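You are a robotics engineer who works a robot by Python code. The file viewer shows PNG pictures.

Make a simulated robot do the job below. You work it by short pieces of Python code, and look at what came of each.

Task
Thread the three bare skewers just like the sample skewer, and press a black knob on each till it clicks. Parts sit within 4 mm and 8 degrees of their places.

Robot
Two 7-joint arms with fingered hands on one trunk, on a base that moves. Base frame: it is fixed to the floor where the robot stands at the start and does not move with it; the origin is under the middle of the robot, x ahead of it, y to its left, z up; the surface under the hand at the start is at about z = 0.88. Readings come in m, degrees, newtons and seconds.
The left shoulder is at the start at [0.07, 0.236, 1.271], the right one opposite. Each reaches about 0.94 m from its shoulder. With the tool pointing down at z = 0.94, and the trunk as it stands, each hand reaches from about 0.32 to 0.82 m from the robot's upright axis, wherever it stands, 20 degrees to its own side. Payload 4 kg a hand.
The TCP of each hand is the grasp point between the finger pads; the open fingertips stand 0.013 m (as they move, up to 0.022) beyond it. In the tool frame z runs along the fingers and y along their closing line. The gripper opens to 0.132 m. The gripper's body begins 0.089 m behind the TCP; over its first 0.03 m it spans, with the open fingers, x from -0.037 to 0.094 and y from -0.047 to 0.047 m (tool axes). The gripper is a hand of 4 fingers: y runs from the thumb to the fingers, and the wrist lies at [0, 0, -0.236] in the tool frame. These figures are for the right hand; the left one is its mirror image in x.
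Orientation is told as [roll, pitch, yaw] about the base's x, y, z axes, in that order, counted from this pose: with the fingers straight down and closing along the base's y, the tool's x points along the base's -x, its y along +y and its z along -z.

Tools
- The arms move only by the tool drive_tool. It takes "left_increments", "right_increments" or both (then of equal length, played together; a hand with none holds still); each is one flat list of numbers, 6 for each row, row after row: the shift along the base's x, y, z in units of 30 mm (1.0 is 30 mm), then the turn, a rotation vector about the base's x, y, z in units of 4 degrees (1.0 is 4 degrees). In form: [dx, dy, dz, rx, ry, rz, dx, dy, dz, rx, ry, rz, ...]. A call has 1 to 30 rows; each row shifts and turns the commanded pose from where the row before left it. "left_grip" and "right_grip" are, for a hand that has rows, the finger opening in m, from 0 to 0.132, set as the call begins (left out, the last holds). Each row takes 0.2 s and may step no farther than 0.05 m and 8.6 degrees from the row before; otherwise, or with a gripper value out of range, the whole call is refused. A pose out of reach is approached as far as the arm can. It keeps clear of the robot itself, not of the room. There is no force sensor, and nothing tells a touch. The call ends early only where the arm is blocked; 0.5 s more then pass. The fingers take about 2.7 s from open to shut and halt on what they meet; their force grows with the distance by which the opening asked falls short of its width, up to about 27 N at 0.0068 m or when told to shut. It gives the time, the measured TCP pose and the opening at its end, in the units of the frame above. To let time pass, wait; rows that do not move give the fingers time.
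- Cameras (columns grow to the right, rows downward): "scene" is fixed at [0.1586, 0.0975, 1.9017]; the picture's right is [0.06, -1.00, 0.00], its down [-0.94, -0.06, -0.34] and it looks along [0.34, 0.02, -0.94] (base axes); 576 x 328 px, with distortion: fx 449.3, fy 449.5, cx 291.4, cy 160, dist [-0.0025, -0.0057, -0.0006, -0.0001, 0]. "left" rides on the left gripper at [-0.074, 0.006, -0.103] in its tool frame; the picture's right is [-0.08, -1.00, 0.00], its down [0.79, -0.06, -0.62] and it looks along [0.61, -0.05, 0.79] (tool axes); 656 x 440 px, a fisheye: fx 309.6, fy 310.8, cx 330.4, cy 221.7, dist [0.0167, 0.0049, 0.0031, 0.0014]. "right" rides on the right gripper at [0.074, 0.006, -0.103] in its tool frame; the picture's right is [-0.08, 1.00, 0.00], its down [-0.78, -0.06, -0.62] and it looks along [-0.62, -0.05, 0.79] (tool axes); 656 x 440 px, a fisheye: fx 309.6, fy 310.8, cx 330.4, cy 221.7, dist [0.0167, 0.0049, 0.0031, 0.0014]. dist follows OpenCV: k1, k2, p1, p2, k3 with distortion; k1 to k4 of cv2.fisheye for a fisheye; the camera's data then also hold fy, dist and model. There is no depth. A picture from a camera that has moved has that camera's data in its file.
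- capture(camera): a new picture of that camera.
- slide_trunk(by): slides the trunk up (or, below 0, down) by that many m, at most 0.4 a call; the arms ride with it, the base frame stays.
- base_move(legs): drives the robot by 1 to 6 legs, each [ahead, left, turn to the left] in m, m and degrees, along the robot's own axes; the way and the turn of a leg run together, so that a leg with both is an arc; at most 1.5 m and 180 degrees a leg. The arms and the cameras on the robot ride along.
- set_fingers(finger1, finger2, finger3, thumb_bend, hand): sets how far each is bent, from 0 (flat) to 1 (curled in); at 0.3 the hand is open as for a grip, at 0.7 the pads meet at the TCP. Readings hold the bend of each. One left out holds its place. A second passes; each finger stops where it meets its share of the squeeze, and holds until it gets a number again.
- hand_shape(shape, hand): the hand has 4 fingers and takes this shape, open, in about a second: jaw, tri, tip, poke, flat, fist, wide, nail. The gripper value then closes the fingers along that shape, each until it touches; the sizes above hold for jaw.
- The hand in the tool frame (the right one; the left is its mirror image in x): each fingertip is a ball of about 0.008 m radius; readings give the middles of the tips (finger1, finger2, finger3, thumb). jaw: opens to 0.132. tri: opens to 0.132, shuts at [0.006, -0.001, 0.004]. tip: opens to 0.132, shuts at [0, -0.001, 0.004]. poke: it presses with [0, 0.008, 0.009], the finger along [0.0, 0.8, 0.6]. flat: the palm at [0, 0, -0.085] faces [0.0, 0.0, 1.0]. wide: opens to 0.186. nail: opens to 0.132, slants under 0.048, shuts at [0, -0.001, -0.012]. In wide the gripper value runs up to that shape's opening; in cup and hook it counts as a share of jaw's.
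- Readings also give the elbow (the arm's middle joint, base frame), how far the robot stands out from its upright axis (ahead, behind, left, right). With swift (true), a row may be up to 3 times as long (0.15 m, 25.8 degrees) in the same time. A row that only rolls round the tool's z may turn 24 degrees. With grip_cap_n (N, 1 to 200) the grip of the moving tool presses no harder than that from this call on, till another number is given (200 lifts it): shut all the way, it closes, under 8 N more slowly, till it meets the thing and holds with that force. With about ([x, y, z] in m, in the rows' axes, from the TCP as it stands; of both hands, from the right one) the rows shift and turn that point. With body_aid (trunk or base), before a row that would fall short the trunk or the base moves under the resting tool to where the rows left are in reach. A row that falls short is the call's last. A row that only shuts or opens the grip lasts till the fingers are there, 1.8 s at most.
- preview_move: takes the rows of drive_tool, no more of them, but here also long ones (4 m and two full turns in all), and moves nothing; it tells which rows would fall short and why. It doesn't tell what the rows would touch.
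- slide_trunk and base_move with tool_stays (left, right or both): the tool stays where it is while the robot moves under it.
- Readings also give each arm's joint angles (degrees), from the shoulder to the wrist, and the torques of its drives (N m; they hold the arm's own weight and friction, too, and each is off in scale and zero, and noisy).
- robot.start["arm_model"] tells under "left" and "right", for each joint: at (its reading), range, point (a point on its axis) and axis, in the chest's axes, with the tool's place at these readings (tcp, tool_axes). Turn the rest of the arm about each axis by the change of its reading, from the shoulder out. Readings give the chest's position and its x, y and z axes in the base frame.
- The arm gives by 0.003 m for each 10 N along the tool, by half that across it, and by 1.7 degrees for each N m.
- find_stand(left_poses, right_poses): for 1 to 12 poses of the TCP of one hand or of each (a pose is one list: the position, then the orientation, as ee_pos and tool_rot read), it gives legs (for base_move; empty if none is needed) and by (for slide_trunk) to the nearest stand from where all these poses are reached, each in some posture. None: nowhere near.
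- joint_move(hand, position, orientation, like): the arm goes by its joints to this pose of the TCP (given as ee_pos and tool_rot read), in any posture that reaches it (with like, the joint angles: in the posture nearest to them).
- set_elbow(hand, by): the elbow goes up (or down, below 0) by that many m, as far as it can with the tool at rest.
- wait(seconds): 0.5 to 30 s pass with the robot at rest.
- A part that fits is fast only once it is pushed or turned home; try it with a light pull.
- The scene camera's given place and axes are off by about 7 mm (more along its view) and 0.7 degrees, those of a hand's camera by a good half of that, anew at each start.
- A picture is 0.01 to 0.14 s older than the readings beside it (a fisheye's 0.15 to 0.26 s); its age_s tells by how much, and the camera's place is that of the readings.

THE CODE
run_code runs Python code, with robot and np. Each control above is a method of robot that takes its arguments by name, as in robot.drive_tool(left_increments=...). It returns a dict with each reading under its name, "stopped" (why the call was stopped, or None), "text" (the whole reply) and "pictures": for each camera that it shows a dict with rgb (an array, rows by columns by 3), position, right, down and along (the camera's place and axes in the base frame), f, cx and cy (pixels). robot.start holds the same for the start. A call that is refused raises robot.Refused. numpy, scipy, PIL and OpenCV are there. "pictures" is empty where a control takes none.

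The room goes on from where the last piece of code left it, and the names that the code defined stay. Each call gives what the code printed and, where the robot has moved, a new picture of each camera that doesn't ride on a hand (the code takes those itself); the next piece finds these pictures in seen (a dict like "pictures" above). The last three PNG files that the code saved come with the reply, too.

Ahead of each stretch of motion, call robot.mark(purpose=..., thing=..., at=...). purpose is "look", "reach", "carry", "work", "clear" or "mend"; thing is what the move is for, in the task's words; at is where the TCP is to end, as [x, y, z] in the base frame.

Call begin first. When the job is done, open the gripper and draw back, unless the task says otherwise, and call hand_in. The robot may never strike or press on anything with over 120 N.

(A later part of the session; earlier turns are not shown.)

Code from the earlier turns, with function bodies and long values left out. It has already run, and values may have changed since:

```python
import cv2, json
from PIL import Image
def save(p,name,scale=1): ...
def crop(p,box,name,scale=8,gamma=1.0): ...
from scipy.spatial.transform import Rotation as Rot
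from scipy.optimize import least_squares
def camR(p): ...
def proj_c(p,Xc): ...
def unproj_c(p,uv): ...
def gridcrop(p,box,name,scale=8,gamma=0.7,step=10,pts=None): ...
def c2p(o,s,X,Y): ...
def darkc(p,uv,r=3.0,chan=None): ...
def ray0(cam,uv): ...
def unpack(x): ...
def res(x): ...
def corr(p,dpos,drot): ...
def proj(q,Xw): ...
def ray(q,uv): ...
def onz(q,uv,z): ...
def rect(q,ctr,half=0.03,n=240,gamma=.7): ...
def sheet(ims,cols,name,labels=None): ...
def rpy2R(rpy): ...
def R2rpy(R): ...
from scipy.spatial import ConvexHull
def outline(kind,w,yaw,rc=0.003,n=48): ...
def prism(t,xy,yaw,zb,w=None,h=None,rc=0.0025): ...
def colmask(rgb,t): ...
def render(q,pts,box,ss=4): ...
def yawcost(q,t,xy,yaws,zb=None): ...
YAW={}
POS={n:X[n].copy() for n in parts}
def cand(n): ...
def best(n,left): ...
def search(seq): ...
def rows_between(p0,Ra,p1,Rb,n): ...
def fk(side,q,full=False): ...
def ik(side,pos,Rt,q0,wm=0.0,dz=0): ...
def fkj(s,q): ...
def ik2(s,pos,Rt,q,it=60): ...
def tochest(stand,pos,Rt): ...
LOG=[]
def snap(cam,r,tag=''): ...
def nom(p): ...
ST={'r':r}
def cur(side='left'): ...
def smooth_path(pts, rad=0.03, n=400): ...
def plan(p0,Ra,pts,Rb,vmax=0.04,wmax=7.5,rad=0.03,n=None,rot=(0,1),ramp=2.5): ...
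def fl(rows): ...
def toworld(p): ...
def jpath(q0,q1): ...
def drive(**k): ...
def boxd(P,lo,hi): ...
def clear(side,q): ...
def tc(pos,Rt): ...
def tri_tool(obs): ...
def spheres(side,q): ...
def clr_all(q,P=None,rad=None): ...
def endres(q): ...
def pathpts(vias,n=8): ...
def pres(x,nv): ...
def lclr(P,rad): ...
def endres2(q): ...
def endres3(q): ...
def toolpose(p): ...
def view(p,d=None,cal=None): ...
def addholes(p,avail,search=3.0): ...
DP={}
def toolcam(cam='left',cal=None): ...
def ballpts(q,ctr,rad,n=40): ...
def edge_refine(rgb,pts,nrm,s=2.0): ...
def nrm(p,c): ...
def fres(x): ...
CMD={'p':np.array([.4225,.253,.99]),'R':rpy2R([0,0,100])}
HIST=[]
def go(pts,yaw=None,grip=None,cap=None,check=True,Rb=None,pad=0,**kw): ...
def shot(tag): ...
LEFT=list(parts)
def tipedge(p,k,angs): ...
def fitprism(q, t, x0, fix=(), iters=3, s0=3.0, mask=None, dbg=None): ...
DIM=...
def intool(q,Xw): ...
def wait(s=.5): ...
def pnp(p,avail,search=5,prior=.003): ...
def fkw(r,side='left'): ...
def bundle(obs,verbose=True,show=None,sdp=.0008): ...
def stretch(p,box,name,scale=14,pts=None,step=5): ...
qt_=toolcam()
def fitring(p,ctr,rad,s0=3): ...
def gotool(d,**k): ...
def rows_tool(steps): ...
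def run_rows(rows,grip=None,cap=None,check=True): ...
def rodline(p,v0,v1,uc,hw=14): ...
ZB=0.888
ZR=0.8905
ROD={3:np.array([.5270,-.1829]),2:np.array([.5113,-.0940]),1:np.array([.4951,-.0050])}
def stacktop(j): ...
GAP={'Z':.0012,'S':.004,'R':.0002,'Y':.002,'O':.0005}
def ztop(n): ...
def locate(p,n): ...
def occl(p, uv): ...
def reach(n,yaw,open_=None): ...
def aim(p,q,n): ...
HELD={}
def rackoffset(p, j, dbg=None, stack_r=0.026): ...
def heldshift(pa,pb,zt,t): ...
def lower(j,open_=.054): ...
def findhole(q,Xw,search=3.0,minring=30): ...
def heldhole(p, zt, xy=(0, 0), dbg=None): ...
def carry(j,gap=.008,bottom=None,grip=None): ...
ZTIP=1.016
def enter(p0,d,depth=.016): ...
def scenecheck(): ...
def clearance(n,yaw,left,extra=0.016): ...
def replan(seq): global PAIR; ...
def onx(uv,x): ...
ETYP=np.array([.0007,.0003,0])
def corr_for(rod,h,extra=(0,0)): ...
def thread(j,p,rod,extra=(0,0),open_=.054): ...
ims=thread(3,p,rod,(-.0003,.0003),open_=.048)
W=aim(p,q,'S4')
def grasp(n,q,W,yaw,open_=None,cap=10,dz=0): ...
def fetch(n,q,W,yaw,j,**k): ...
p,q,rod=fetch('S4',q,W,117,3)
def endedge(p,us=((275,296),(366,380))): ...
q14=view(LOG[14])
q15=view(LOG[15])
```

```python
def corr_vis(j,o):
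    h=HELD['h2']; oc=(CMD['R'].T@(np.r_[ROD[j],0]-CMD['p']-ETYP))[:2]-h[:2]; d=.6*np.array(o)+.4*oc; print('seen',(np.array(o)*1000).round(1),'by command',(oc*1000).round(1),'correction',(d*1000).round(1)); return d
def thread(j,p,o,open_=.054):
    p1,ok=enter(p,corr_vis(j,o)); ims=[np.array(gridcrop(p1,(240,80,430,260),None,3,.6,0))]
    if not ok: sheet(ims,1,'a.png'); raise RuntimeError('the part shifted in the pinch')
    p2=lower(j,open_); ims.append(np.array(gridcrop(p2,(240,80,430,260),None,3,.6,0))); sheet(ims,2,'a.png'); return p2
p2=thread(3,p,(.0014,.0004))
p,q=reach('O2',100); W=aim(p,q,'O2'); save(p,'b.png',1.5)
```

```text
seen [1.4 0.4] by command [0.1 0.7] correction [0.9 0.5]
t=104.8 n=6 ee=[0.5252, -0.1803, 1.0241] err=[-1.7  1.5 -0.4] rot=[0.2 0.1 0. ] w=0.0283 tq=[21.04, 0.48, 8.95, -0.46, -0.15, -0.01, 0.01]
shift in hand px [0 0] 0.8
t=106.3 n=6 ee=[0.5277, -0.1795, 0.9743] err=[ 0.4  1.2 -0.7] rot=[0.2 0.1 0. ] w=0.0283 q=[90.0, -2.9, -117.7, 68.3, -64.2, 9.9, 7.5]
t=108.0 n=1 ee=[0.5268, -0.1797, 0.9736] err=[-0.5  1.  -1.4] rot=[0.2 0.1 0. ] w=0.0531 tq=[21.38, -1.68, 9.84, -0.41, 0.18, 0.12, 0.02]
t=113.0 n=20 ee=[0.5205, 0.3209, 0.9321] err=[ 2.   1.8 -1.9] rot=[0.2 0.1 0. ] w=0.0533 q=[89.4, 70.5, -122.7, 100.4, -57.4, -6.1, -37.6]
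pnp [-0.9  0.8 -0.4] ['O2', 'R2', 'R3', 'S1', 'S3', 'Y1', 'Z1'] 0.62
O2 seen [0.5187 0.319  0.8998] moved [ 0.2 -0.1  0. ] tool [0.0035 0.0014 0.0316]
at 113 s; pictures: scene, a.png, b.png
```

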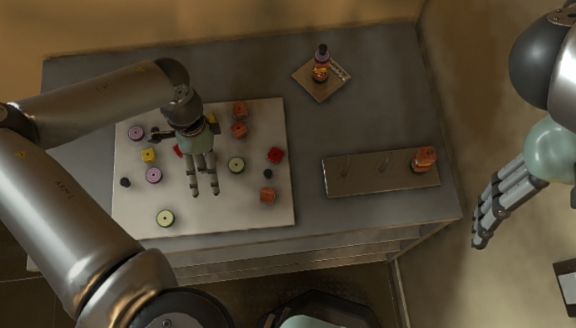

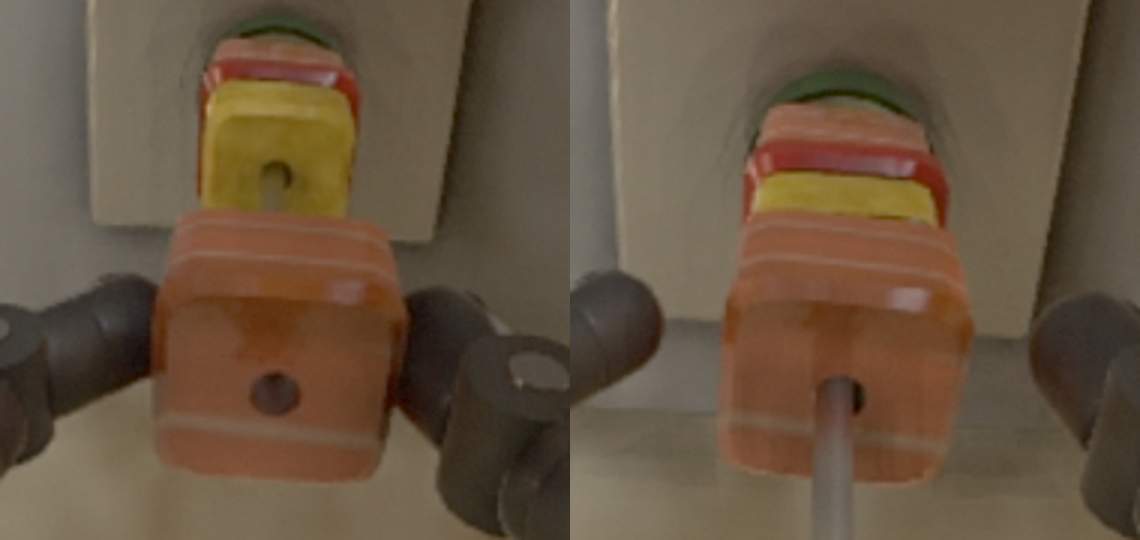

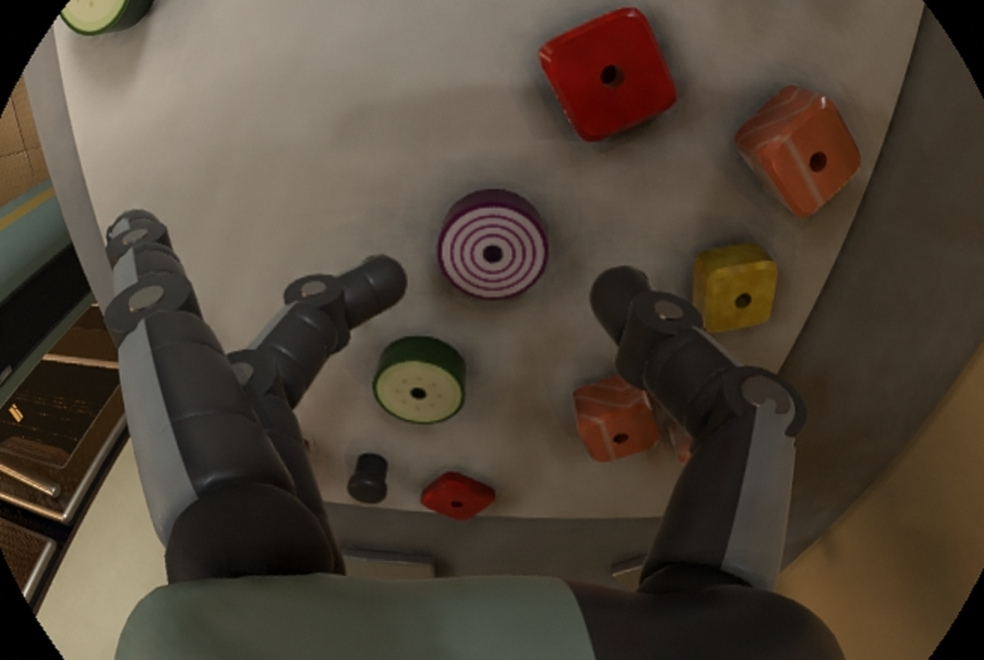

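```python
p,q,rod=fetch('O2',q,W,100,3)
ee_=endedge(p); print('end edge',ee_,'rod x seen',rod[0]*1000+np.mean(ee_)+.5)
```

```text
t=114.3 n=5 ee=[0.5176, 0.32, 0.9027] err=[-0.3  1.9  0.2] rot=[ 0.2  0.  -0. ] w=0.0535 q=[82.9, 68.8, -120.0, 97.4, -53.9, -7.2, -38.9]
t=115.0 n=1 ee=[0.5178, 0.3201, 0.9029] err=[-0.1  2.   0.4] rot=[ 0.1 -0.2 -0.1] w=0.0429 tq=[11.68, 2.46, 8.3, 2.17, -0.09, 0.3, 0.09]
wait t=115.6 ee=[0.5177, 0.3208, 0.9033] err=[-0.2  2.7  0.8] rot=[ 0.1 -0.1 -0.1] w=0.0317 q=[82.9, 68.8, -120.0, 97.3, -54.0, -7.1, -38.9]
pnp [ 0.6 -0.4 -0.4] ['R2', 'R3', 'S1', 'S3', 'Z1'] 0.44 miss [0.4 1.4 1.1]
hole in tool [ 1.5 -1.1  2.9]
Traceback (most recent call last):
  File "code65", line 2, in <module>
    p,q,rod=fetch('O2',q,W,100,3)
            ~~~~~^^^^^^^^^^^^^^^^
  File "code62", line 19, in fetch
    assert abs(ST['r']['left_grip_width']-(DIM[n[0]][1]-.003))<.003 and np.abs(HELD['h'][:2]).max()<.0035
           ^^^^^^^^^^^^^^^^^^^^^^^^^^^^^^^^^^^^^^^^^^^^^^^^^^^^^^^^^^^^^^^^^^^^^^^^^^^^^^^^^^^^^^^^^^^^^^
AssertionError
at 116 s; pictures: scene, a.png
```

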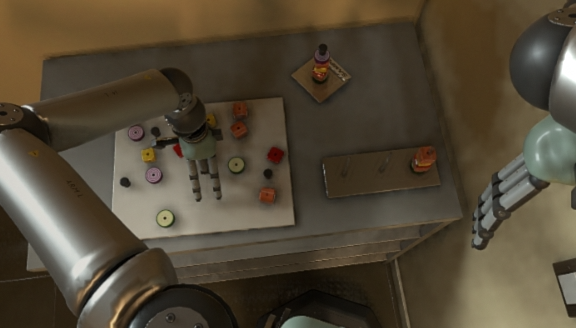

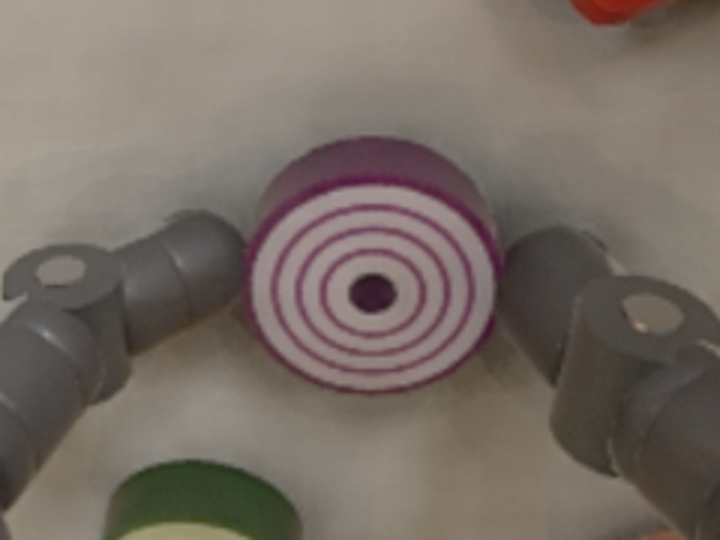

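```python
r=wait(); p=shot('gripO2b'); h=heldhole(p,HELD['zt']); print(h*1000,r['left_fingertips']); gridcrop(p,(230,110,440,260),'a.png',6,.6,10)
```

```text
wait t=116.1 ee=[0.5192, 0.3195, 0.9021] err=[ 1.3  1.4 -0.4] rot=[ 0.1 -0.2 -0.1] w=0.0324 q=[82.9, 68.8, -120.0, 97.4, -53.8, -7.3, -38.9]
[ 2.0275 -1.5858  2.9373] [[-0.022, 0.0922, -0.0039], [-0.0001, 0.0219, 0.0049], [0.0233, 0.0953, -0.0057], [-0.0001, -0.0265, 0.0033]]
at 116 s; pictures: scene, a.png
```

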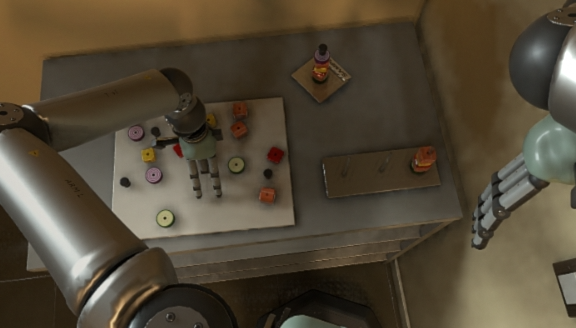

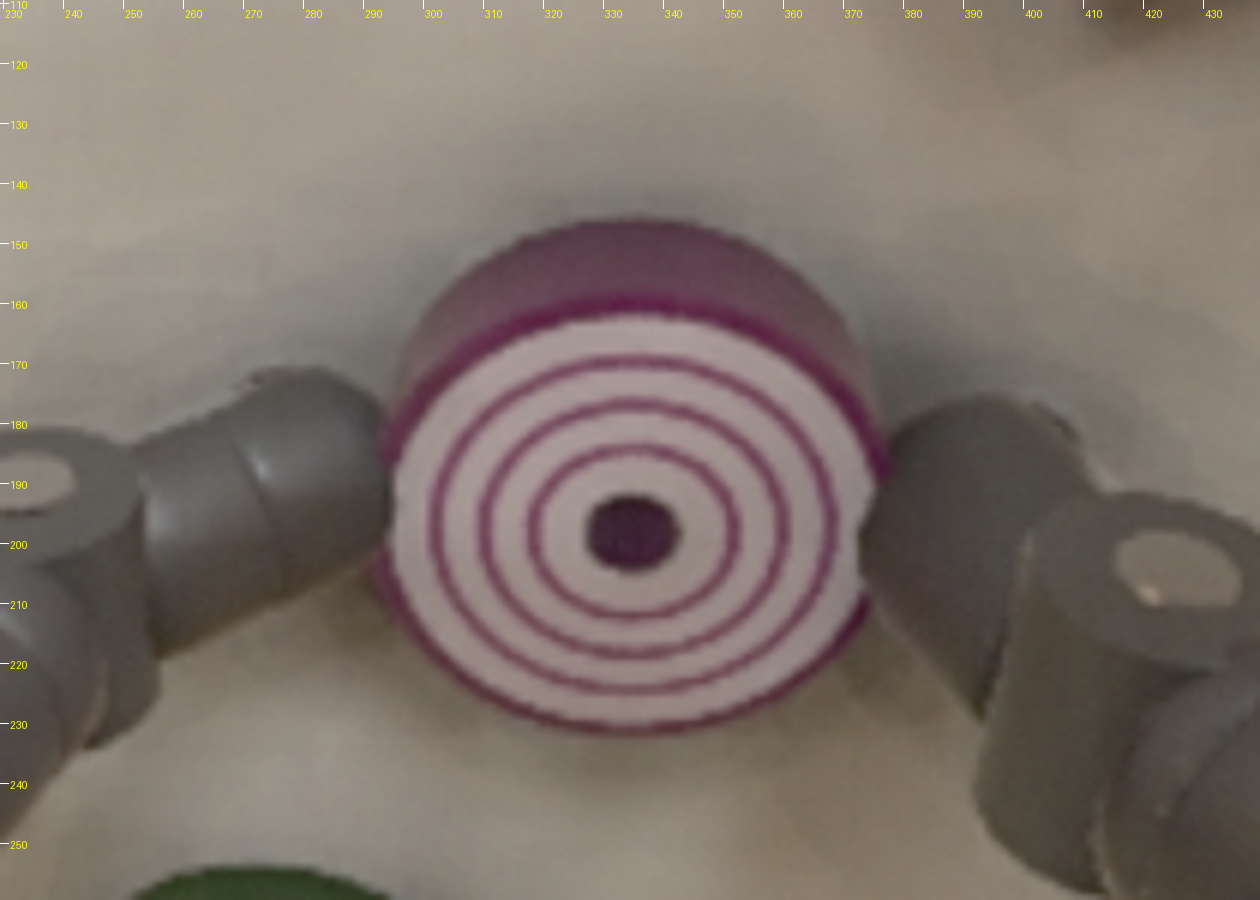

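```python
DIM['O']=('c',.036,.012)
d,N,e=pnp(p,['R2','R3','S1','S3','Z1'],6,prior=.001); q2=view(p,d); zt=q2['t'][2]-ztop('O2'); HELD.update(zt=zt,h=heldhole(p,zt)); print(N,e,zt,HELD['h']*1000)
p,q,rod=carry(3)
ee_=endedge(p); print('end edge',ee_,'rod x seen',rod[0]*1000+np.mean(ee_)+.5)
gridcrop(p,(230,70,440,250),'a.png',5,.6,10,proj(q,[[*POS[k][:2],ZR] for k in ('rNR','rFR')]))
```

```text
['R2', 'R3', 'S1', 'S3', 'Z1'] 0.4516781569895443 0.0023555969160767853 [ 1.6209 -1.5436  2.3556]
t=121.4 n=22 ee=[0.526, -0.1773, 1.0368] err=[ 0.3  3.5 -1.6] rot=[-0.2  0.1 -0. ] w=0.0321 q=[96.9, -0.2, -114.4, 75.2, -67.7, 12.8, 10.5]
rod by readings [ 4.4 -0.7 21.4] rack edges [(-0.77, 39), None, (0.78, 38)] bend [0.26, 0.61, 0.27, 0.6]
hole [ 1.8 -1.4  2.4] was [ 1.6 -1.5  2.4] offset [ 2.6 -0.1]
end edge (np.float64(-1.36), np.float64(-0.98)) rod x seen 3.742300057370281
at 121 s; pictures: scene, a.png
```

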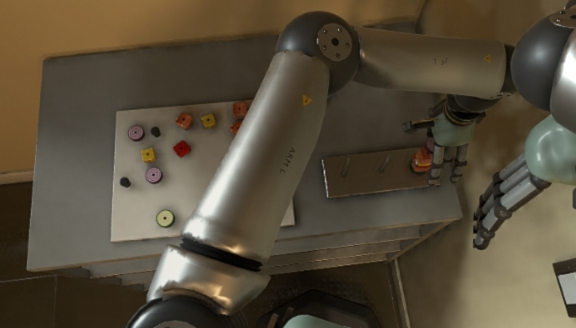

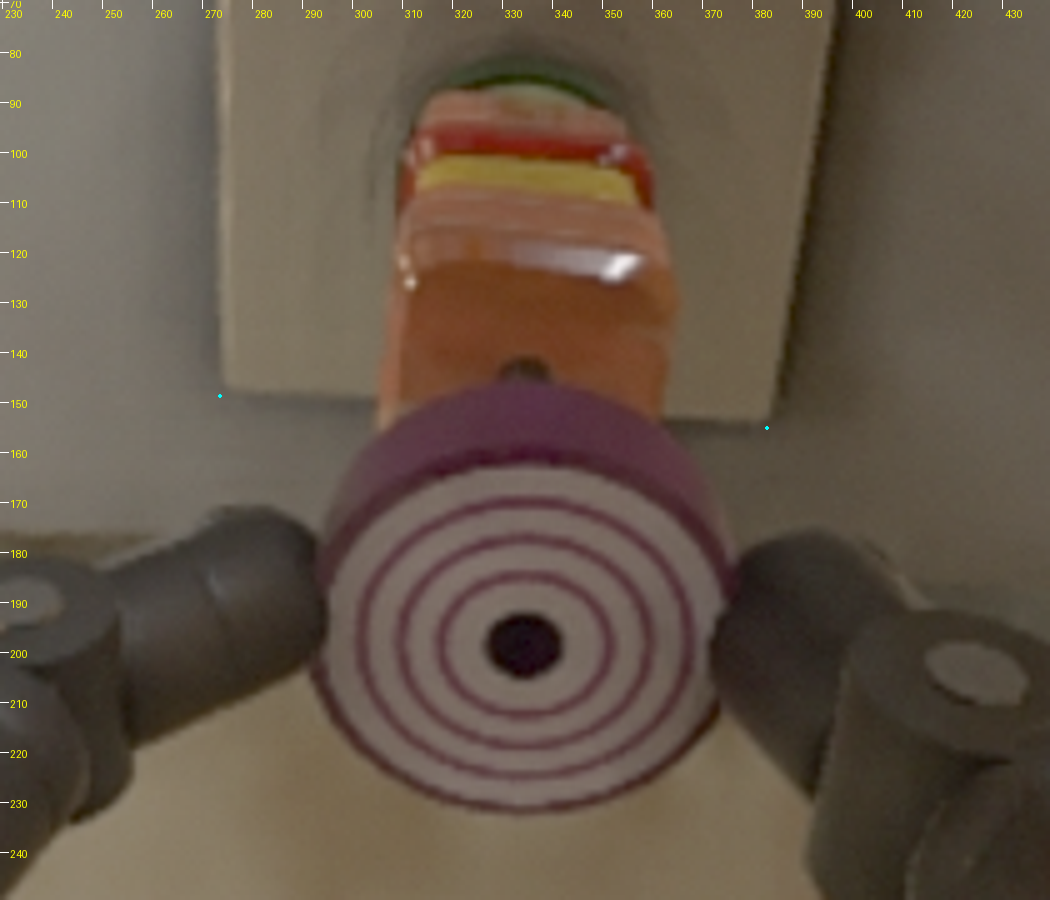

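```python
p2=thread(3,p,(.0018,-.0001),open_=.05)
gridcrop(p2,(230,70,440,300),'b.png',5,.6,10,proj(view(p2),[[*ROD[3],z] for z in (stacktop(3),1.0,1.005,1.011,1.016)]))
ims=[]
for i in (24,23,10,5):
    qq=view(LOG[i],DP.get(i)); c=proj(qq,[*POS['K2'][:2],ZB+.01])[0].astype(int); print(i,LOG[i]['tag'],c)
    ims.append(np.array(stretch(LOG[i],(c[0]-35,c[1]-35,c[0]+35,c[1]+35),None,7,None,10)))
sheet(ims,4,'c.png')
```

```text
seen [ 1.8 -0.1] by command [0.  0.6] correction [1.1 0.2]
t=122.6 n=6 ee=[0.5256, -0.1791, 1.0205] err=[-0.1  2.8 -1.9] rot=[-0.2  0.1 -0. ] w=0.0321 tq=[21.26, 0.64, 9.08, -0.08, 0.05, 0.08, 0.02]
shift in hand px [0 0] 0.92
t=123.4 n=2 ee=[0.5241, -0.1789, 0.9957] err=[-1.8  1.7 -1.2] rot=[-0.2  0.1 -0. ] w=0.0316 q=[92.6, -1.4, -116.5, 71.9, -64.9, 10.5, 9.1]
t=125.1 n=1 ee=[0.5243, -0.1779, 0.9953] err=[-1.6  2.7 -1.6] rot=[-0.2  0.1 -0. ] w=0.0486 tq=[21.03, -1.18, 10.08, -0.27, 0.11, 0.12, 0.07]
24 gripR1 [ 50 123]
23 hoverR1 [ 86 104]
10 hoverZ2 [397 280]
5 preZ2 [379 230]
at 125 s; pictures: scene, a.png, b.png, c.png
```

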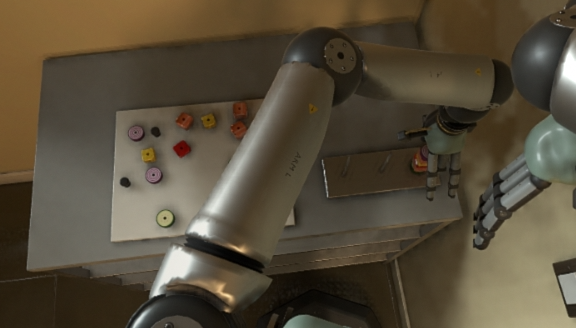

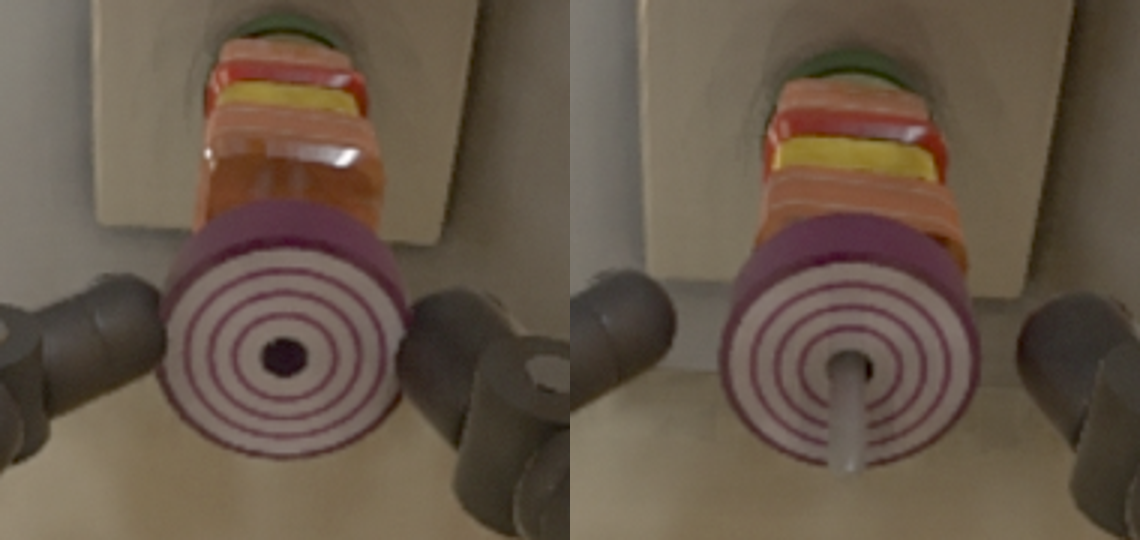

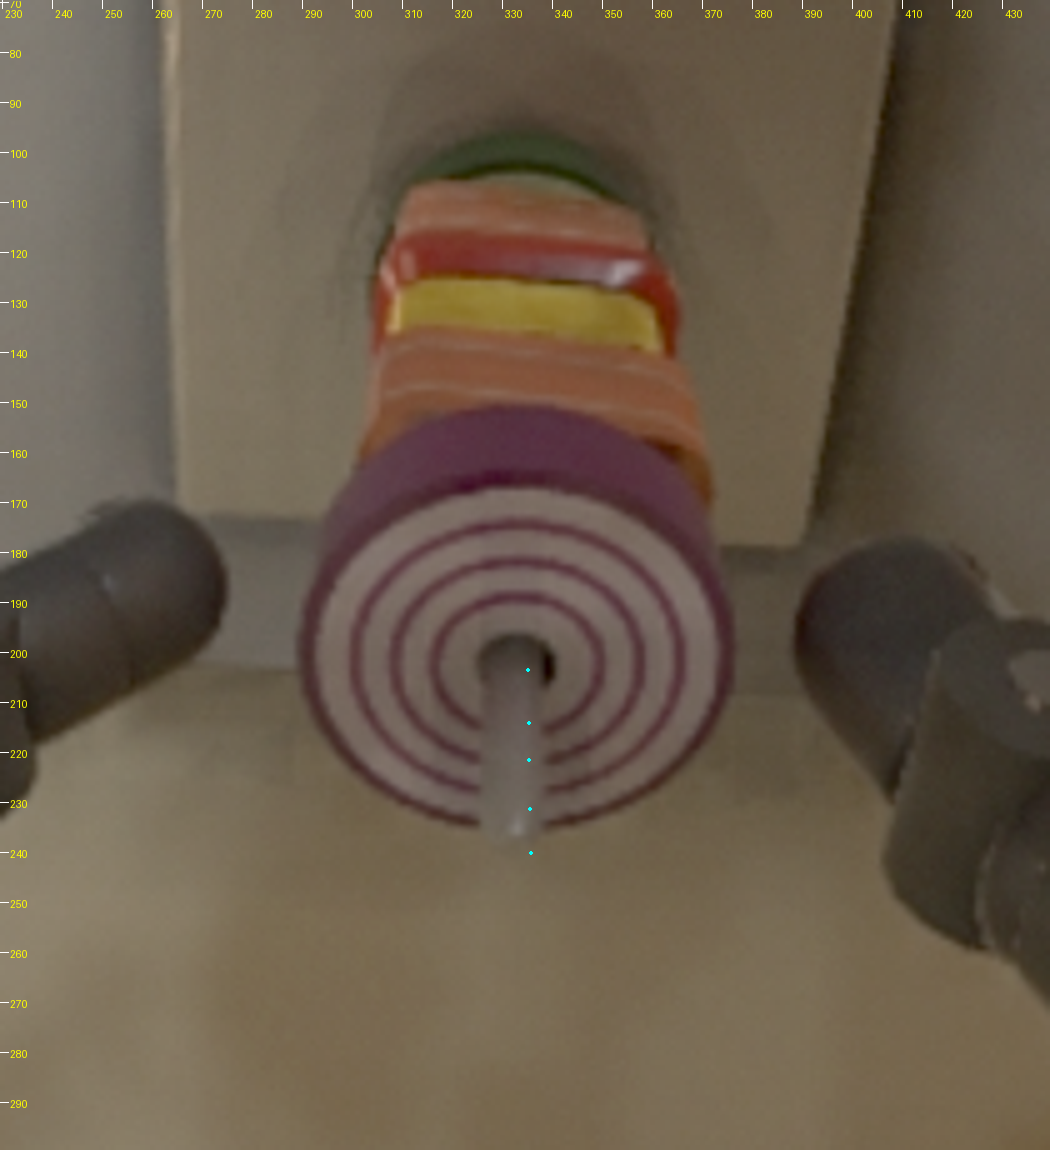

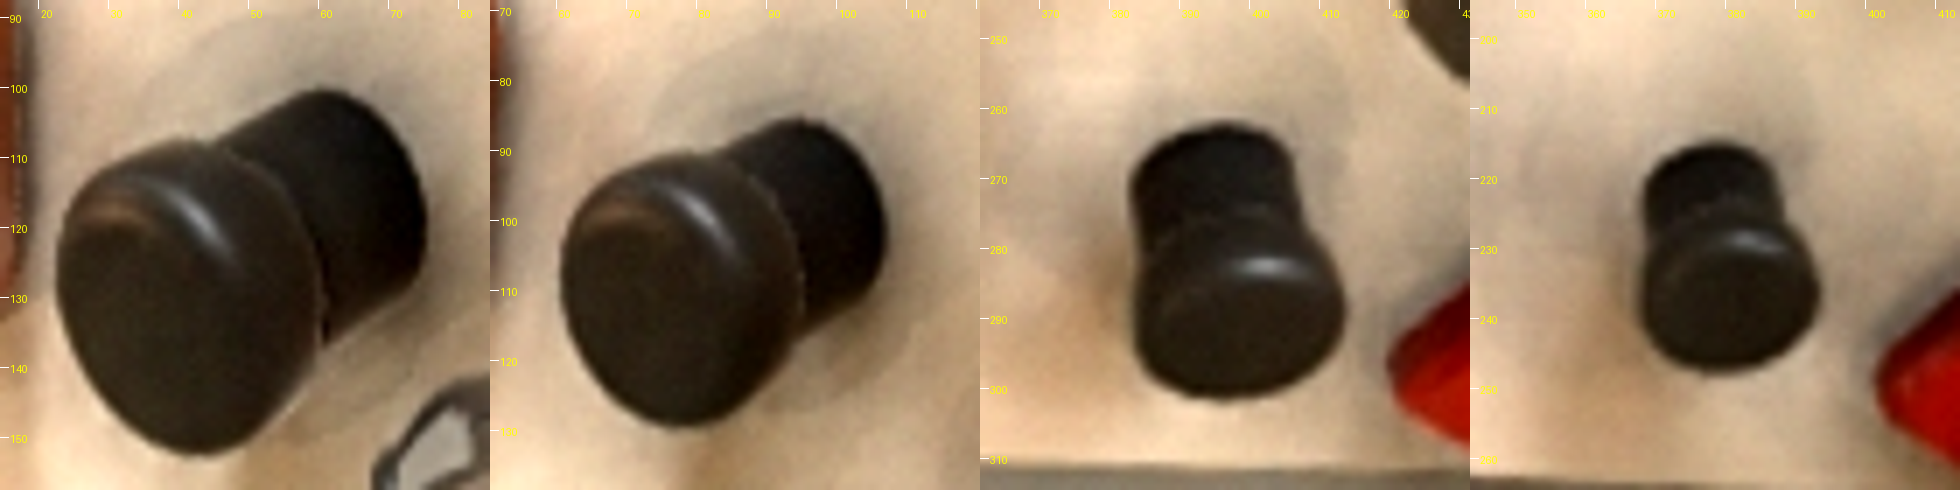

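```python
def knobpts(g):
    rn,hn,rh,H,rc=g; t=np.linspace(0,2*np.pi,36,endpoint=False); cs=np.c_[np.cos(t),np.sin(t)]
    ring=lambda r_,z:np.c_[cs*r_,np.full(36,z)]
    neck=np.r_[ring(rn-.0005,0),ring(rn,.0006),ring(rn,hn+.001)]
    head=np.concatenate([ring(rh-.0012,hn),ring(rh,hn+.0015)]+[ring(rh-rc+rc*np.cos(a),H-rc+rc*np.sin(a)) for a in np.linspace(0,np.pi/2,5)])
    return neck,head
def knobsd(q,g,base,Rk,E):
    out=[]
    for P_ in knobpts(g):
        eq=ConvexHull(proj(q,P_@Rk.T+base)).equations; out.append((E@eq[:,:2].T+eq[:,2]).max(1))
    return np.minimum(*out)
def darkedge(p,c,half,thr=None):
    x0,y0=max(c[0]-half,0),max(c[1]-half,0); a=p['rgb'][y0:c[1]+half,x0:c[0]+half].astype(np.float32).mean(2); a=cv2.resize(a,None,fx=4,fy=4,interpolation=cv2.INTER_CUBIC)
    cc=((c[0]-x0)*4,(c[1]-y0)*4); inner=np.median(a[cc[1]-12:cc[1]+12,cc[0]-12:cc[0]+12]); outer=np.percentile(a,70); m=(a<(inner+outer)/2*.92).astype(np.uint8)
    cn=[k for k in cv2.findContours(m,cv2.RETR_EXTERNAL,cv2.CHAIN_APPROX_NONE)[0] if cv2.pointPolygonTest(k,(float(cc[0]),float(cc[1])),False)>0][0][:,0].astype(float)
    cn=cn[::max(1,len(cn)//70)]; P_=(cn+.5)/4-.5+[x0,y0]; tg=np.roll(P_,-1,0)-np.roll(P_,1,0); n_=np.c_[tg[:,1],-tg[:,0]]; n_/=np.linalg.norm(n_,axis=1,keepdims=True)
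    return edge_refine(p['rgb'],P_,n_,1.5)
data=[]
for i,av in ((24,['S2','R3','S3']),(23,['R1','S2','S3','R3','S6']),(10,None),(5,None)):
    d=DP[i] if av is None else pnp(LOG[i],av,6,prior=.0015)[0]; qq=view(LOG[i],d); c=proj(qq,[*POS['K2'][:2],ZB+.01])[0].astype(int); data.append((qq,darkedge(LOG[i],c,31 if i>20 else 24)))
f=lambda x:np.concatenate([knobsd(qq,x[:5],np.r_[x[5:7],ZB],np.eye(3),E) for qq,E in data])
s=least_squares(f,[.008,.013,.01,.021,.003,*POS['K2'][:2]],x_scale=1e-3,loss='cauchy',f_scale=.5,diff_step=1e-4); KG=s.x[:5].copy(); print(s.x*1000,np.median(np.abs(s.fun)))
POS['K2'][:2]=s.x[5:7]
# the sample: triangulate its axis, onion top and knob
for i,box in ((5,(535,365,580,415)),(2,(305,38,340,88)),(9,(345,215,390,265))):
    stretch(LOG[i],box,f's{i}.png',14)
sheet([np.array(Image.open(f's{i}.png').crop((0,0,630,700))) for i in (5,2,9)],3,'a.png')
import os
for i in (5,2,9): os.remove(f's{i}.png')
```

```text
[  9.0172  13.7149  10.5791  21.6266   2.3221 485.0861 172.0993] 0.23268406637890848
at 125 s; pictures: a.png
```

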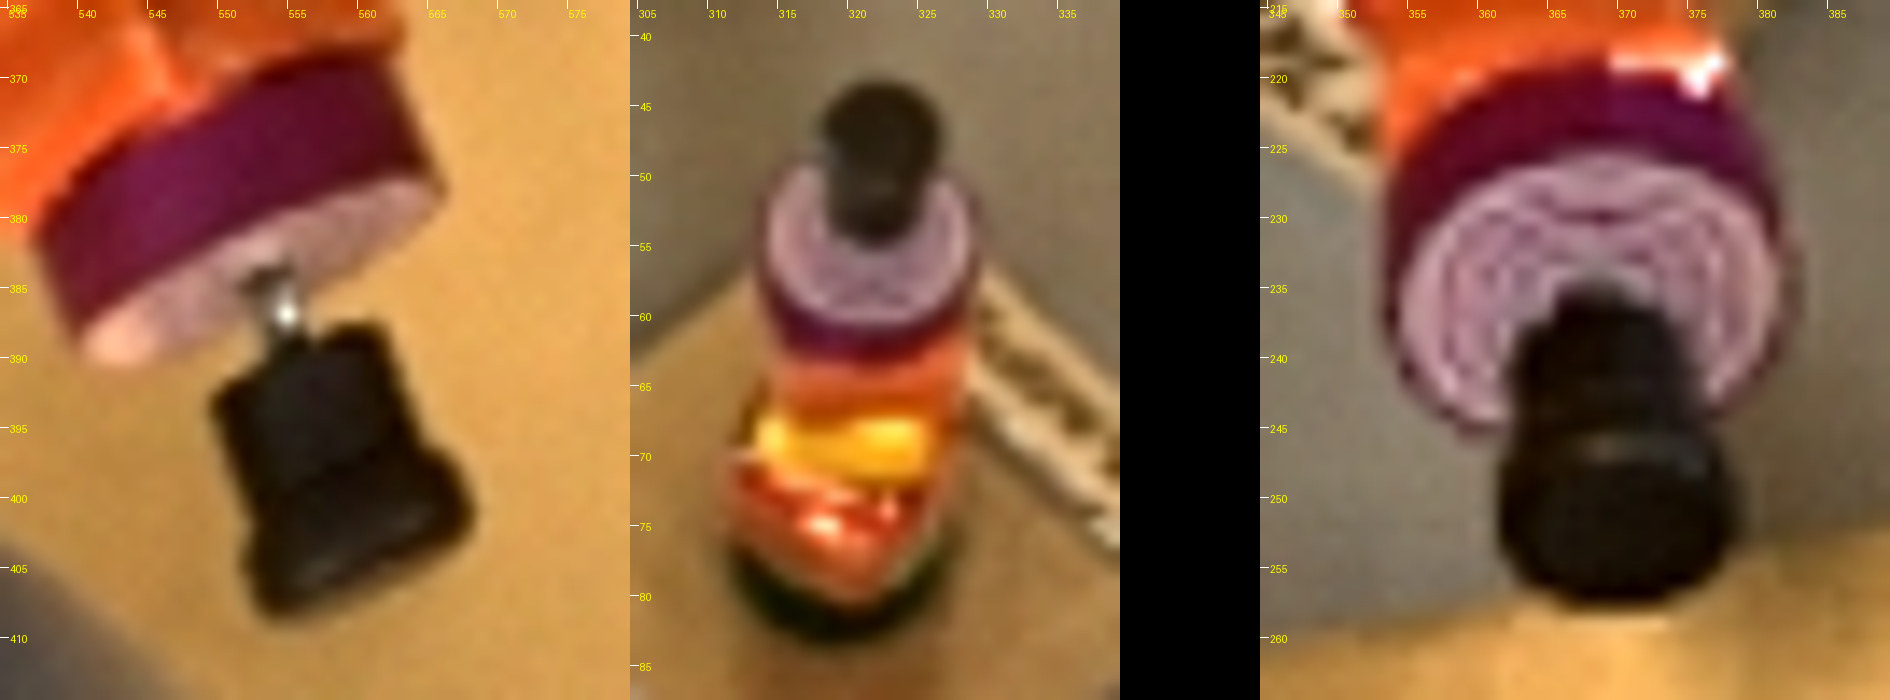

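```python
def tri(obs):
    A=np.zeros((3,3));b=np.zeros(3)
    for i,uv in obs:
        qq=view(LOG[i],DP.get(i)); d=ray(qq,uv); M=np.eye(3)-np.outer(d,d); A+=M; b+=M@qq['c']
    return np.linalg.solve(A,b)
so=tri([(5,(553.3,384.0)),(2,(321.5,54.0)),(9,(368.1,236.0))]); print('onion top',so)
q5=view(LOG[5],DP[5]); E5=np.array([(549.5,393.3),(550.8,397),(552.3,401.5),(551.8,404.7),(552.8,407.7),(554.6,409),(558,408.2),(562,406.6),(566,404.4),(568.4,402),(567.8,398.8),(565.8,396.8),(563.6,392.8),(562,388.8),(560,387.6),(551.5,391.3)])
E9=np.array([(361.5,249),(361.6,253),(363.5,256),(366,257.5),(370,258),(374,257.2),(377.5,254.8),(379,251),(378,247.5),(362.4,241),(374,239.5)])
q9=view(LOG[9],DP[9])
s=least_squares(lambda x:np.r_[knobsd(q5,KG,x,np.eye(3),E5),knobsd(q9,KG,x,np.eye(3),E9)],so+[0,0,.008],x_scale=1e-3,diff_step=1e-5); print('knob bottom',s.x,s.x-so,np.abs(s.fun).mean())
for z in (-.002,0,.002): print(z,proj(q5,s.x+[0,0,z]))
```

```text
onion top [0.7562 0.062  0.995 ]
knob bottom [0.7561 0.0618 1.0044] [-0.0001 -0.0002  0.0093] 0.2485135659973381
-0.002 [[555.0326 389.1173]]
0 [[555.5584 390.5133]]
0.002 [[556.0841 391.9138]]
at 125 s; pictures: none, as the robot has not moved
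```

```python
GAP['K']=.0015; DIM['K']=('c',.021,.0215); KG=np.array([.0089,.0137,.0105,.0214,.0023])
def clearance(n,yaw,left,extra=0.016):
    w=DIM[n[0]][1]+extra; a=np.radians(yaw); ey=np.array([-np.sin(a),np.cos(a)]); ex=np.array([np.cos(a),np.sin(a)]); g=GAP[n[0]]
    c=POS[n][:2]; pin=[(c+s*ey*(w/2+.009+.013*k),g+.009+.017*k) for s in (1,-1) for k in (0,.5,1)]
    sp=[(c+ey*yy+ex*s*.023,g+.0133-zz) for s in(1,-1) for yy,zz in ((.103,-.012),(.098,-.008),(.091,-.003),(.083,.002),(.076,.004))]
    m=[1,1]
    for o in left:
        if o==n: continue
        ol=((outline(DIM[o[0]][0],DIM[o[0]][1],YAW[o])+POS[o][:2])*1000).astype(np.float32)
        for k,(L,rad) in enumerate(((pin,.0095),(sp,.0085))):
            for p_,hz in L:
                dd=-cv2.pointPolygonTest(ol,(float(p_[0]*1000),float(p_[1]*1000)),True)/1000; dz=max(hz-DIM[o[0]][2],0); m[k]=min(m[k],(np.hypot(max(dd,0),dz) if dz>0 else dd)-rad)
    return m
print(replan('K'+'ZSRYSOK'*2))
```

```text
(np.float64(10.95), [('K2', 145.0, 12, 23), ('Z1', 100.0, 10, 16), ('S3', 39.0, 12, 17), ('R2', 134.0, 16, 65), ('Y1', 117.0, 26, 63), ('S2', 100.0, 82, 34), ('O3', 62.5, 11, 16), ('K1', 130.0, 12, 13), ('Z3', 100.0, 81, 166), ('S6', 88.0, 36, 151), ('R3', 67.0, 213, 195), ('Y2', 106.0, 10, 23), ('S1', 62.0, 68, 35), ('O1', 115.0, 66, 15), ('K3', 100.0, 1000, 1000)])
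at 125 s; pictures: none, as the robot has not moved
```

```python
def aimknob(p,q,n):
    c=proj(q,[*POS[n][:2],ZB+.012])[0].astype(int); E=darkedge(p,c,36)
    s=least_squares(lambda x:knobsd(q,KG,np.r_[x,ZB],np.eye(3),E),POS[n][:2],x_scale=1e-3,loss='cauchy',f_scale=.5,diff_step=1e-5)
    W=np.r_[s.x,ZB+KG[3]]; print(n,'seen',W,'moved',((W-POS[n])[:2]*1000).round(1),'fit',np.median(np.abs(s.fun)).round(2),'tool',intool(q,W)); return W
p,q=reach('K2',145); W=aimknob(p,q,'K2'); save(p,'a.png',2)
print([ (h[1]*1000).round(1).tolist() for h in HIST[-12:]])
```

```text
t=129.2 n=17 ee=[0.4853, 0.1763, 0.9315] err=[ 0.2  4.2 -2.5] rot=[-0.2  0.1  0.1] w=0.0486 q=[87.7, 54.6, -121.3, 110.8, -58.8, -12.4, 32.1]
pnp [ 0.6 -0.3 -0.1] ['R3', 'S6', 'Y1', 'Z1'] 0.31
K2 seen [0.485  0.1723 0.9094] moved [-0.1  0.2] fit 0.37 tool [0.0017 0.0032 0.0224]
[[-0.4, 3.4, -1.0], [-1.7, 1.5, -0.4], [0.4, 1.2, -0.7], [-0.5, 1.0, -1.4], [2.0, 1.8, -1.9], [-0.3, 1.9, 0.2], [-0.1, 2.0, 0.4], [0.3, 3.5, -1.6], [-0.1, 2.8, -1.9], [-1.8, 1.7, -1.2], [-1.6, 2.7, -1.6], [0.2, 4.2, -2.5]]
at 129 s; pictures: scene, a.png
```

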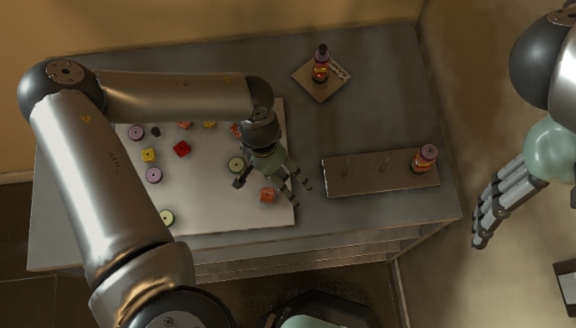

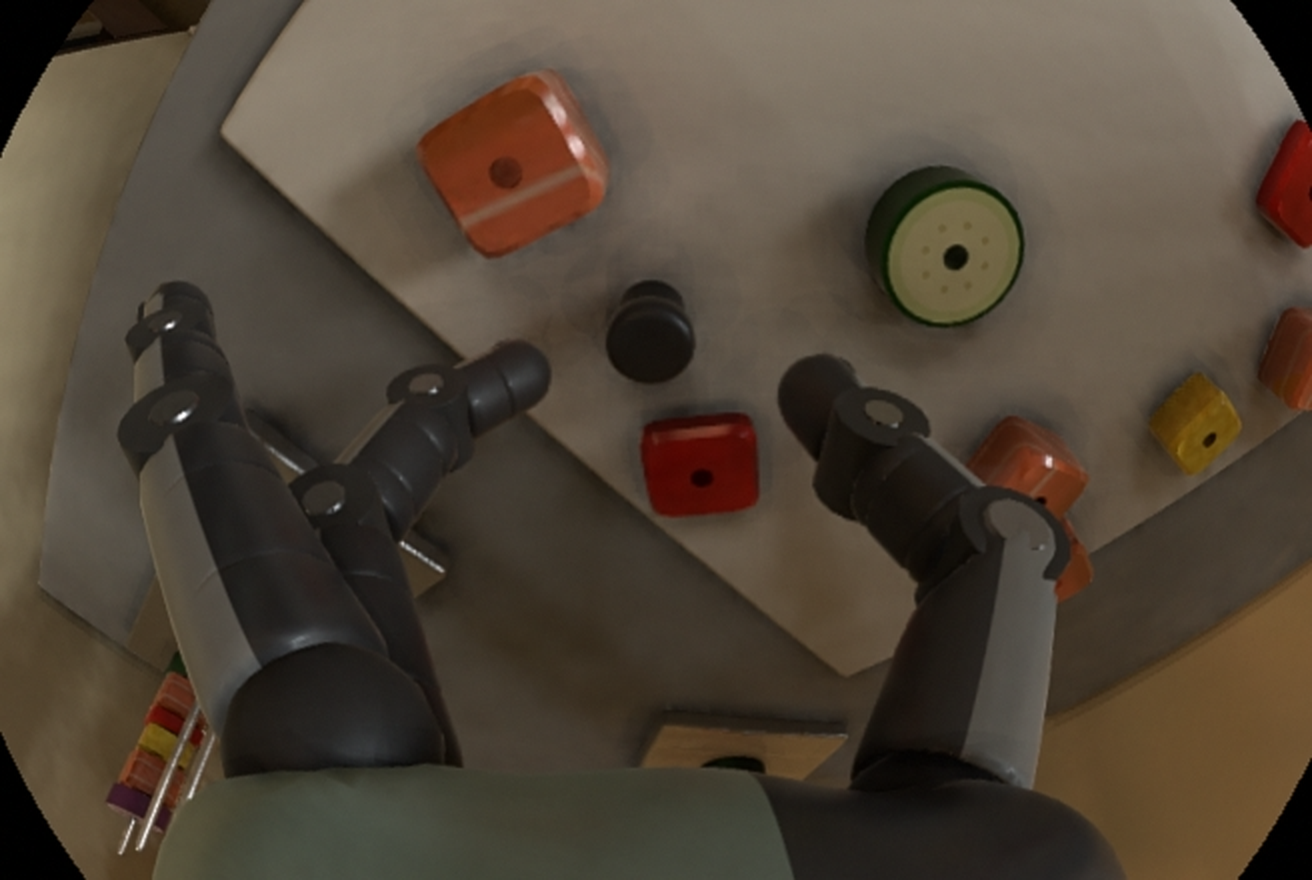

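```python
CMD['p']=CMD['p']+[0,.0032,-.0019]; ETYP=np.zeros(3); KB=.4
_go,_rr=go,run_rows
def rebase():
    CMD['p']=CMD['p']+KB*(np.array(ST['r']['left_ee_pos'])-CMD['p'])
def go(*a,free=True,**k):
    r=_go(*a,**k)
    if free: rebase()
    return r
def run_rows(rows,*a,free=True,**k):
    r=_rr(rows,*a,**k)
    if free and np.abs(rows).max()>0: rebase()
    return r
def knobedges(p,base,Rk=np.eye(3),s0=4.0,sides=False):
    uvs=[proj(qt_,P_@Rk.T+base) for P_ in knobpts(KG)]; out=[]
    for uv,sg in zip(uvs,(-1,1)):
        h=uv[ConvexHull(uv).vertices]; hh=np.r_[h,h[:1]]; s=np.r_[0,np.cumsum(np.linalg.norm(np.diff(hh,axis=0),axis=1))]; ss=np.linspace(0,s[-1],60,endpoint=False)
        f=lambda a:np.stack([np.interp(a%s[-1],s,hh[:,i]) for i in (0,1)],1)
        pts=f(ss); tg=f(ss+1)-f(ss-1); n_=np.c_[tg[:,1],-tg[:,0]]; n_/=np.linalg.norm(n_,axis=1,keepdims=True); k=n_[:,1]*sg>.45
        out.append(edge_refine(p['rgb'],pts[k],n_[k],s0))
    return np.concatenate(out)
FLIP=np.diag([1.,-1,-1])
def heldknob(p,zb,tilt=True,x0=None):
    # base centre (tool frame) and tilt of the held knob, its lower edge at tool z = zb
    x=np.zeros(4) if x0 is None else np.array(x0,float)
    pose=lambda x:(np.r_[x[:2],zb],cv2.Rodrigues(np.array([x[2],x[3],0.]))[0]@FLIP)
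    for s0 in (6,3,1.6):
        E=knobedges(p,*pose(x),s0)
        s=least_squares(lambda y:np.r_[knobsd(qt_,KG,*pose(y),E),y[2:]/(.1 if tilt else 1e-4)],x+1e-6,x_scale=[1e-3,1e-3,.05,.05],loss='cauchy',f_scale=.4); x=s.x
    print('knob mouth',(x[:2]*1000).round(1),'tilt',np.degrees(x[2:]).round(1),'fit',np.median(np.abs(s.fun[:-2])).round(2)); return x,E
p=grasp('K2',q,W,145,open_=.038,cap=14)
zb=HELD['zt']+DIM['K'][2]; HELD['zb']=zb; print(zb,ST['r']['left_fingertips'])
xk,E=heldknob(p,zb); HELD['h']=np.r_[xk[:2],zb]; HELD['xk']=xk
gridcrop(p,(260,130,410,250),'a.png',8,.5,10,E)
```

```text
t=130.5 n=5 ee=[0.4843, 0.1713, 0.904] err=[-0.3 -0.4  1. ] rot=[-0.2  0.1  0.1] w=0.0387 q=[84.0, 52.4, -121.6, 107.3, -55.7, -13.7, 30.7]
t=132.2 n=1 ee=[0.4845, 0.1711, 0.9043] err=[ 0.  -0.5  0.9] rot=[-0.2  0.1  0.1] w=0.0162 tq=[15.4, 0.09, 9.81, 2.99, 0.13, 0.11, 0.01]
wait t=132.7 ee=[0.4845, 0.1711, 0.9043] err=[ 0.  -0.5  0.9] rot=[-0.2  0.1  0.1] w=0.0157 q=[84.0, 52.4, -121.6, 107.4, -55.7, -13.7, 30.7]
pnp [ 0.4 -0.7  1.2] ['R3', 'S6', 'Y1', 'Z1'] 0.29 miss [-0.3 -1.4  2.5]
0.017264311609902862 [[-0.0232, 0.0877, -0.0008], [-0.0003, 0.0134, 0.0037], [0.0234, 0.0858, 0.0002], [-0.0005, -0.0155, 0.0019]]
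knob mouth [-0.5 -1.4] tilt [  3.9 -14.1] fit 0.31
at 133 s; pictures: scene, a.png
```

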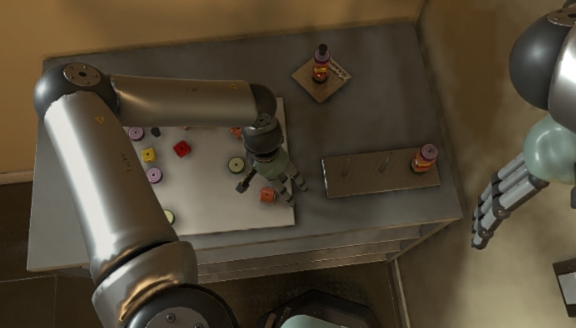

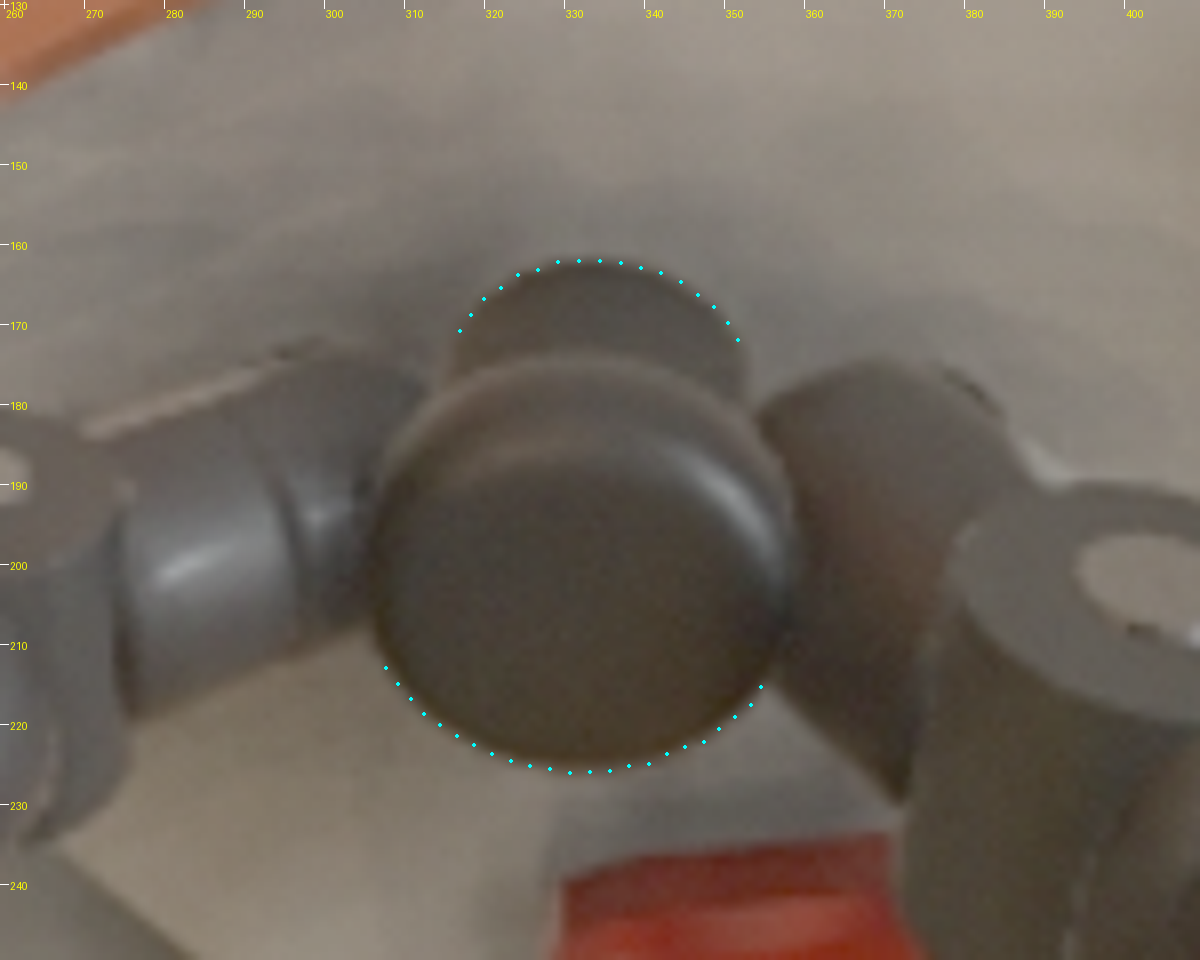

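```python
ph=LOG[-2]; print(ph['tag']); qh,_,_,_=locate(ph,'S6'); c=proj(qh,[*POS['K2'][:2],ZB+.012])[0].astype(int); Eh=darkedge(ph,c,36)
En=edge_refine(p['rgb'],np.array([(320,176.8),(325,174.6),(331,173.6),(337,174),(343,176.2)]),nrm(np.array([(320,176.8),(325,174.6),(331,173.6),(337,174),(343,176.2)]),(332,198)),1.5)
def headsd(q,g,base,Rk,E):
    eq=ConvexHull(proj(q,knobpts(g)[1]@Rk.T+base)).equations; return (E@eq[:,:2].T+eq[:,2]).max(1)
for freetilt in (0,1):
    def f(x):
        Rk=cv2.Rodrigues(np.array([x[10],x[11],0.]))[0]@FLIP; b=np.r_[x[7:9],x[9]]
        return np.concatenate([knobsd(qq,x[:5],np.r_[x[5:7],ZB],np.eye(3),E_) for qq,E_ in data+[(qh,Eh)]]+[2*knobsd(qt_,x[:5],b,Rk,E),2*headsd(qt_,x[:5],b,Rk,En),x[10:12]/(1 if freetilt else 1e-4),[(x[9]-zb)/.001]])
    s=least_squares(f,np.r_[KG,POS['K2'][:2],1e-4,1e-4,zb,1e-5,1e-5],x_scale=[1e-3]*10+[.05]*2,loss='cauchy',f_scale=.6); print(s.cost,(s.x[:10]*1000).round(2),np.degrees(s.x[10:]).round(1),np.abs(s.fun[-len(E)-8:-3]).mean()/2)
    if not freetilt: s0_=s
sheet([np.array(gridcrop(ph,(290,130,365,205),None,10,.5,10,np.concatenate([proj(qh,P_+np.r_[s0_.x[5:7],ZB])[::2] for P_ in knobpts(s0_.x[:5])]))),np.array(gridcrop(p,(295,155,370,230),None,10,.5,10,np.concatenate([proj(qt_,P_@FLIP+s0_.x[7:10])[::2] for P_ in knobpts(s0_.x[:5])])))],2,'a.png')
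```

```text
hoverK2
40.989741160673425 [  9.03  13.52  10.63  21.86   2.88 485.04 172.14  -1.4   -0.31  13.12] [0. 0.] 0.5361859881867639
33.22755908945024 [  9.02  13.92  10.66  21.96   3.08 485.05 172.15  -1.97  -1.1   11.28] [3.9 3.7] 0.1290857332081676
at 133 s; pictures: a.png
```

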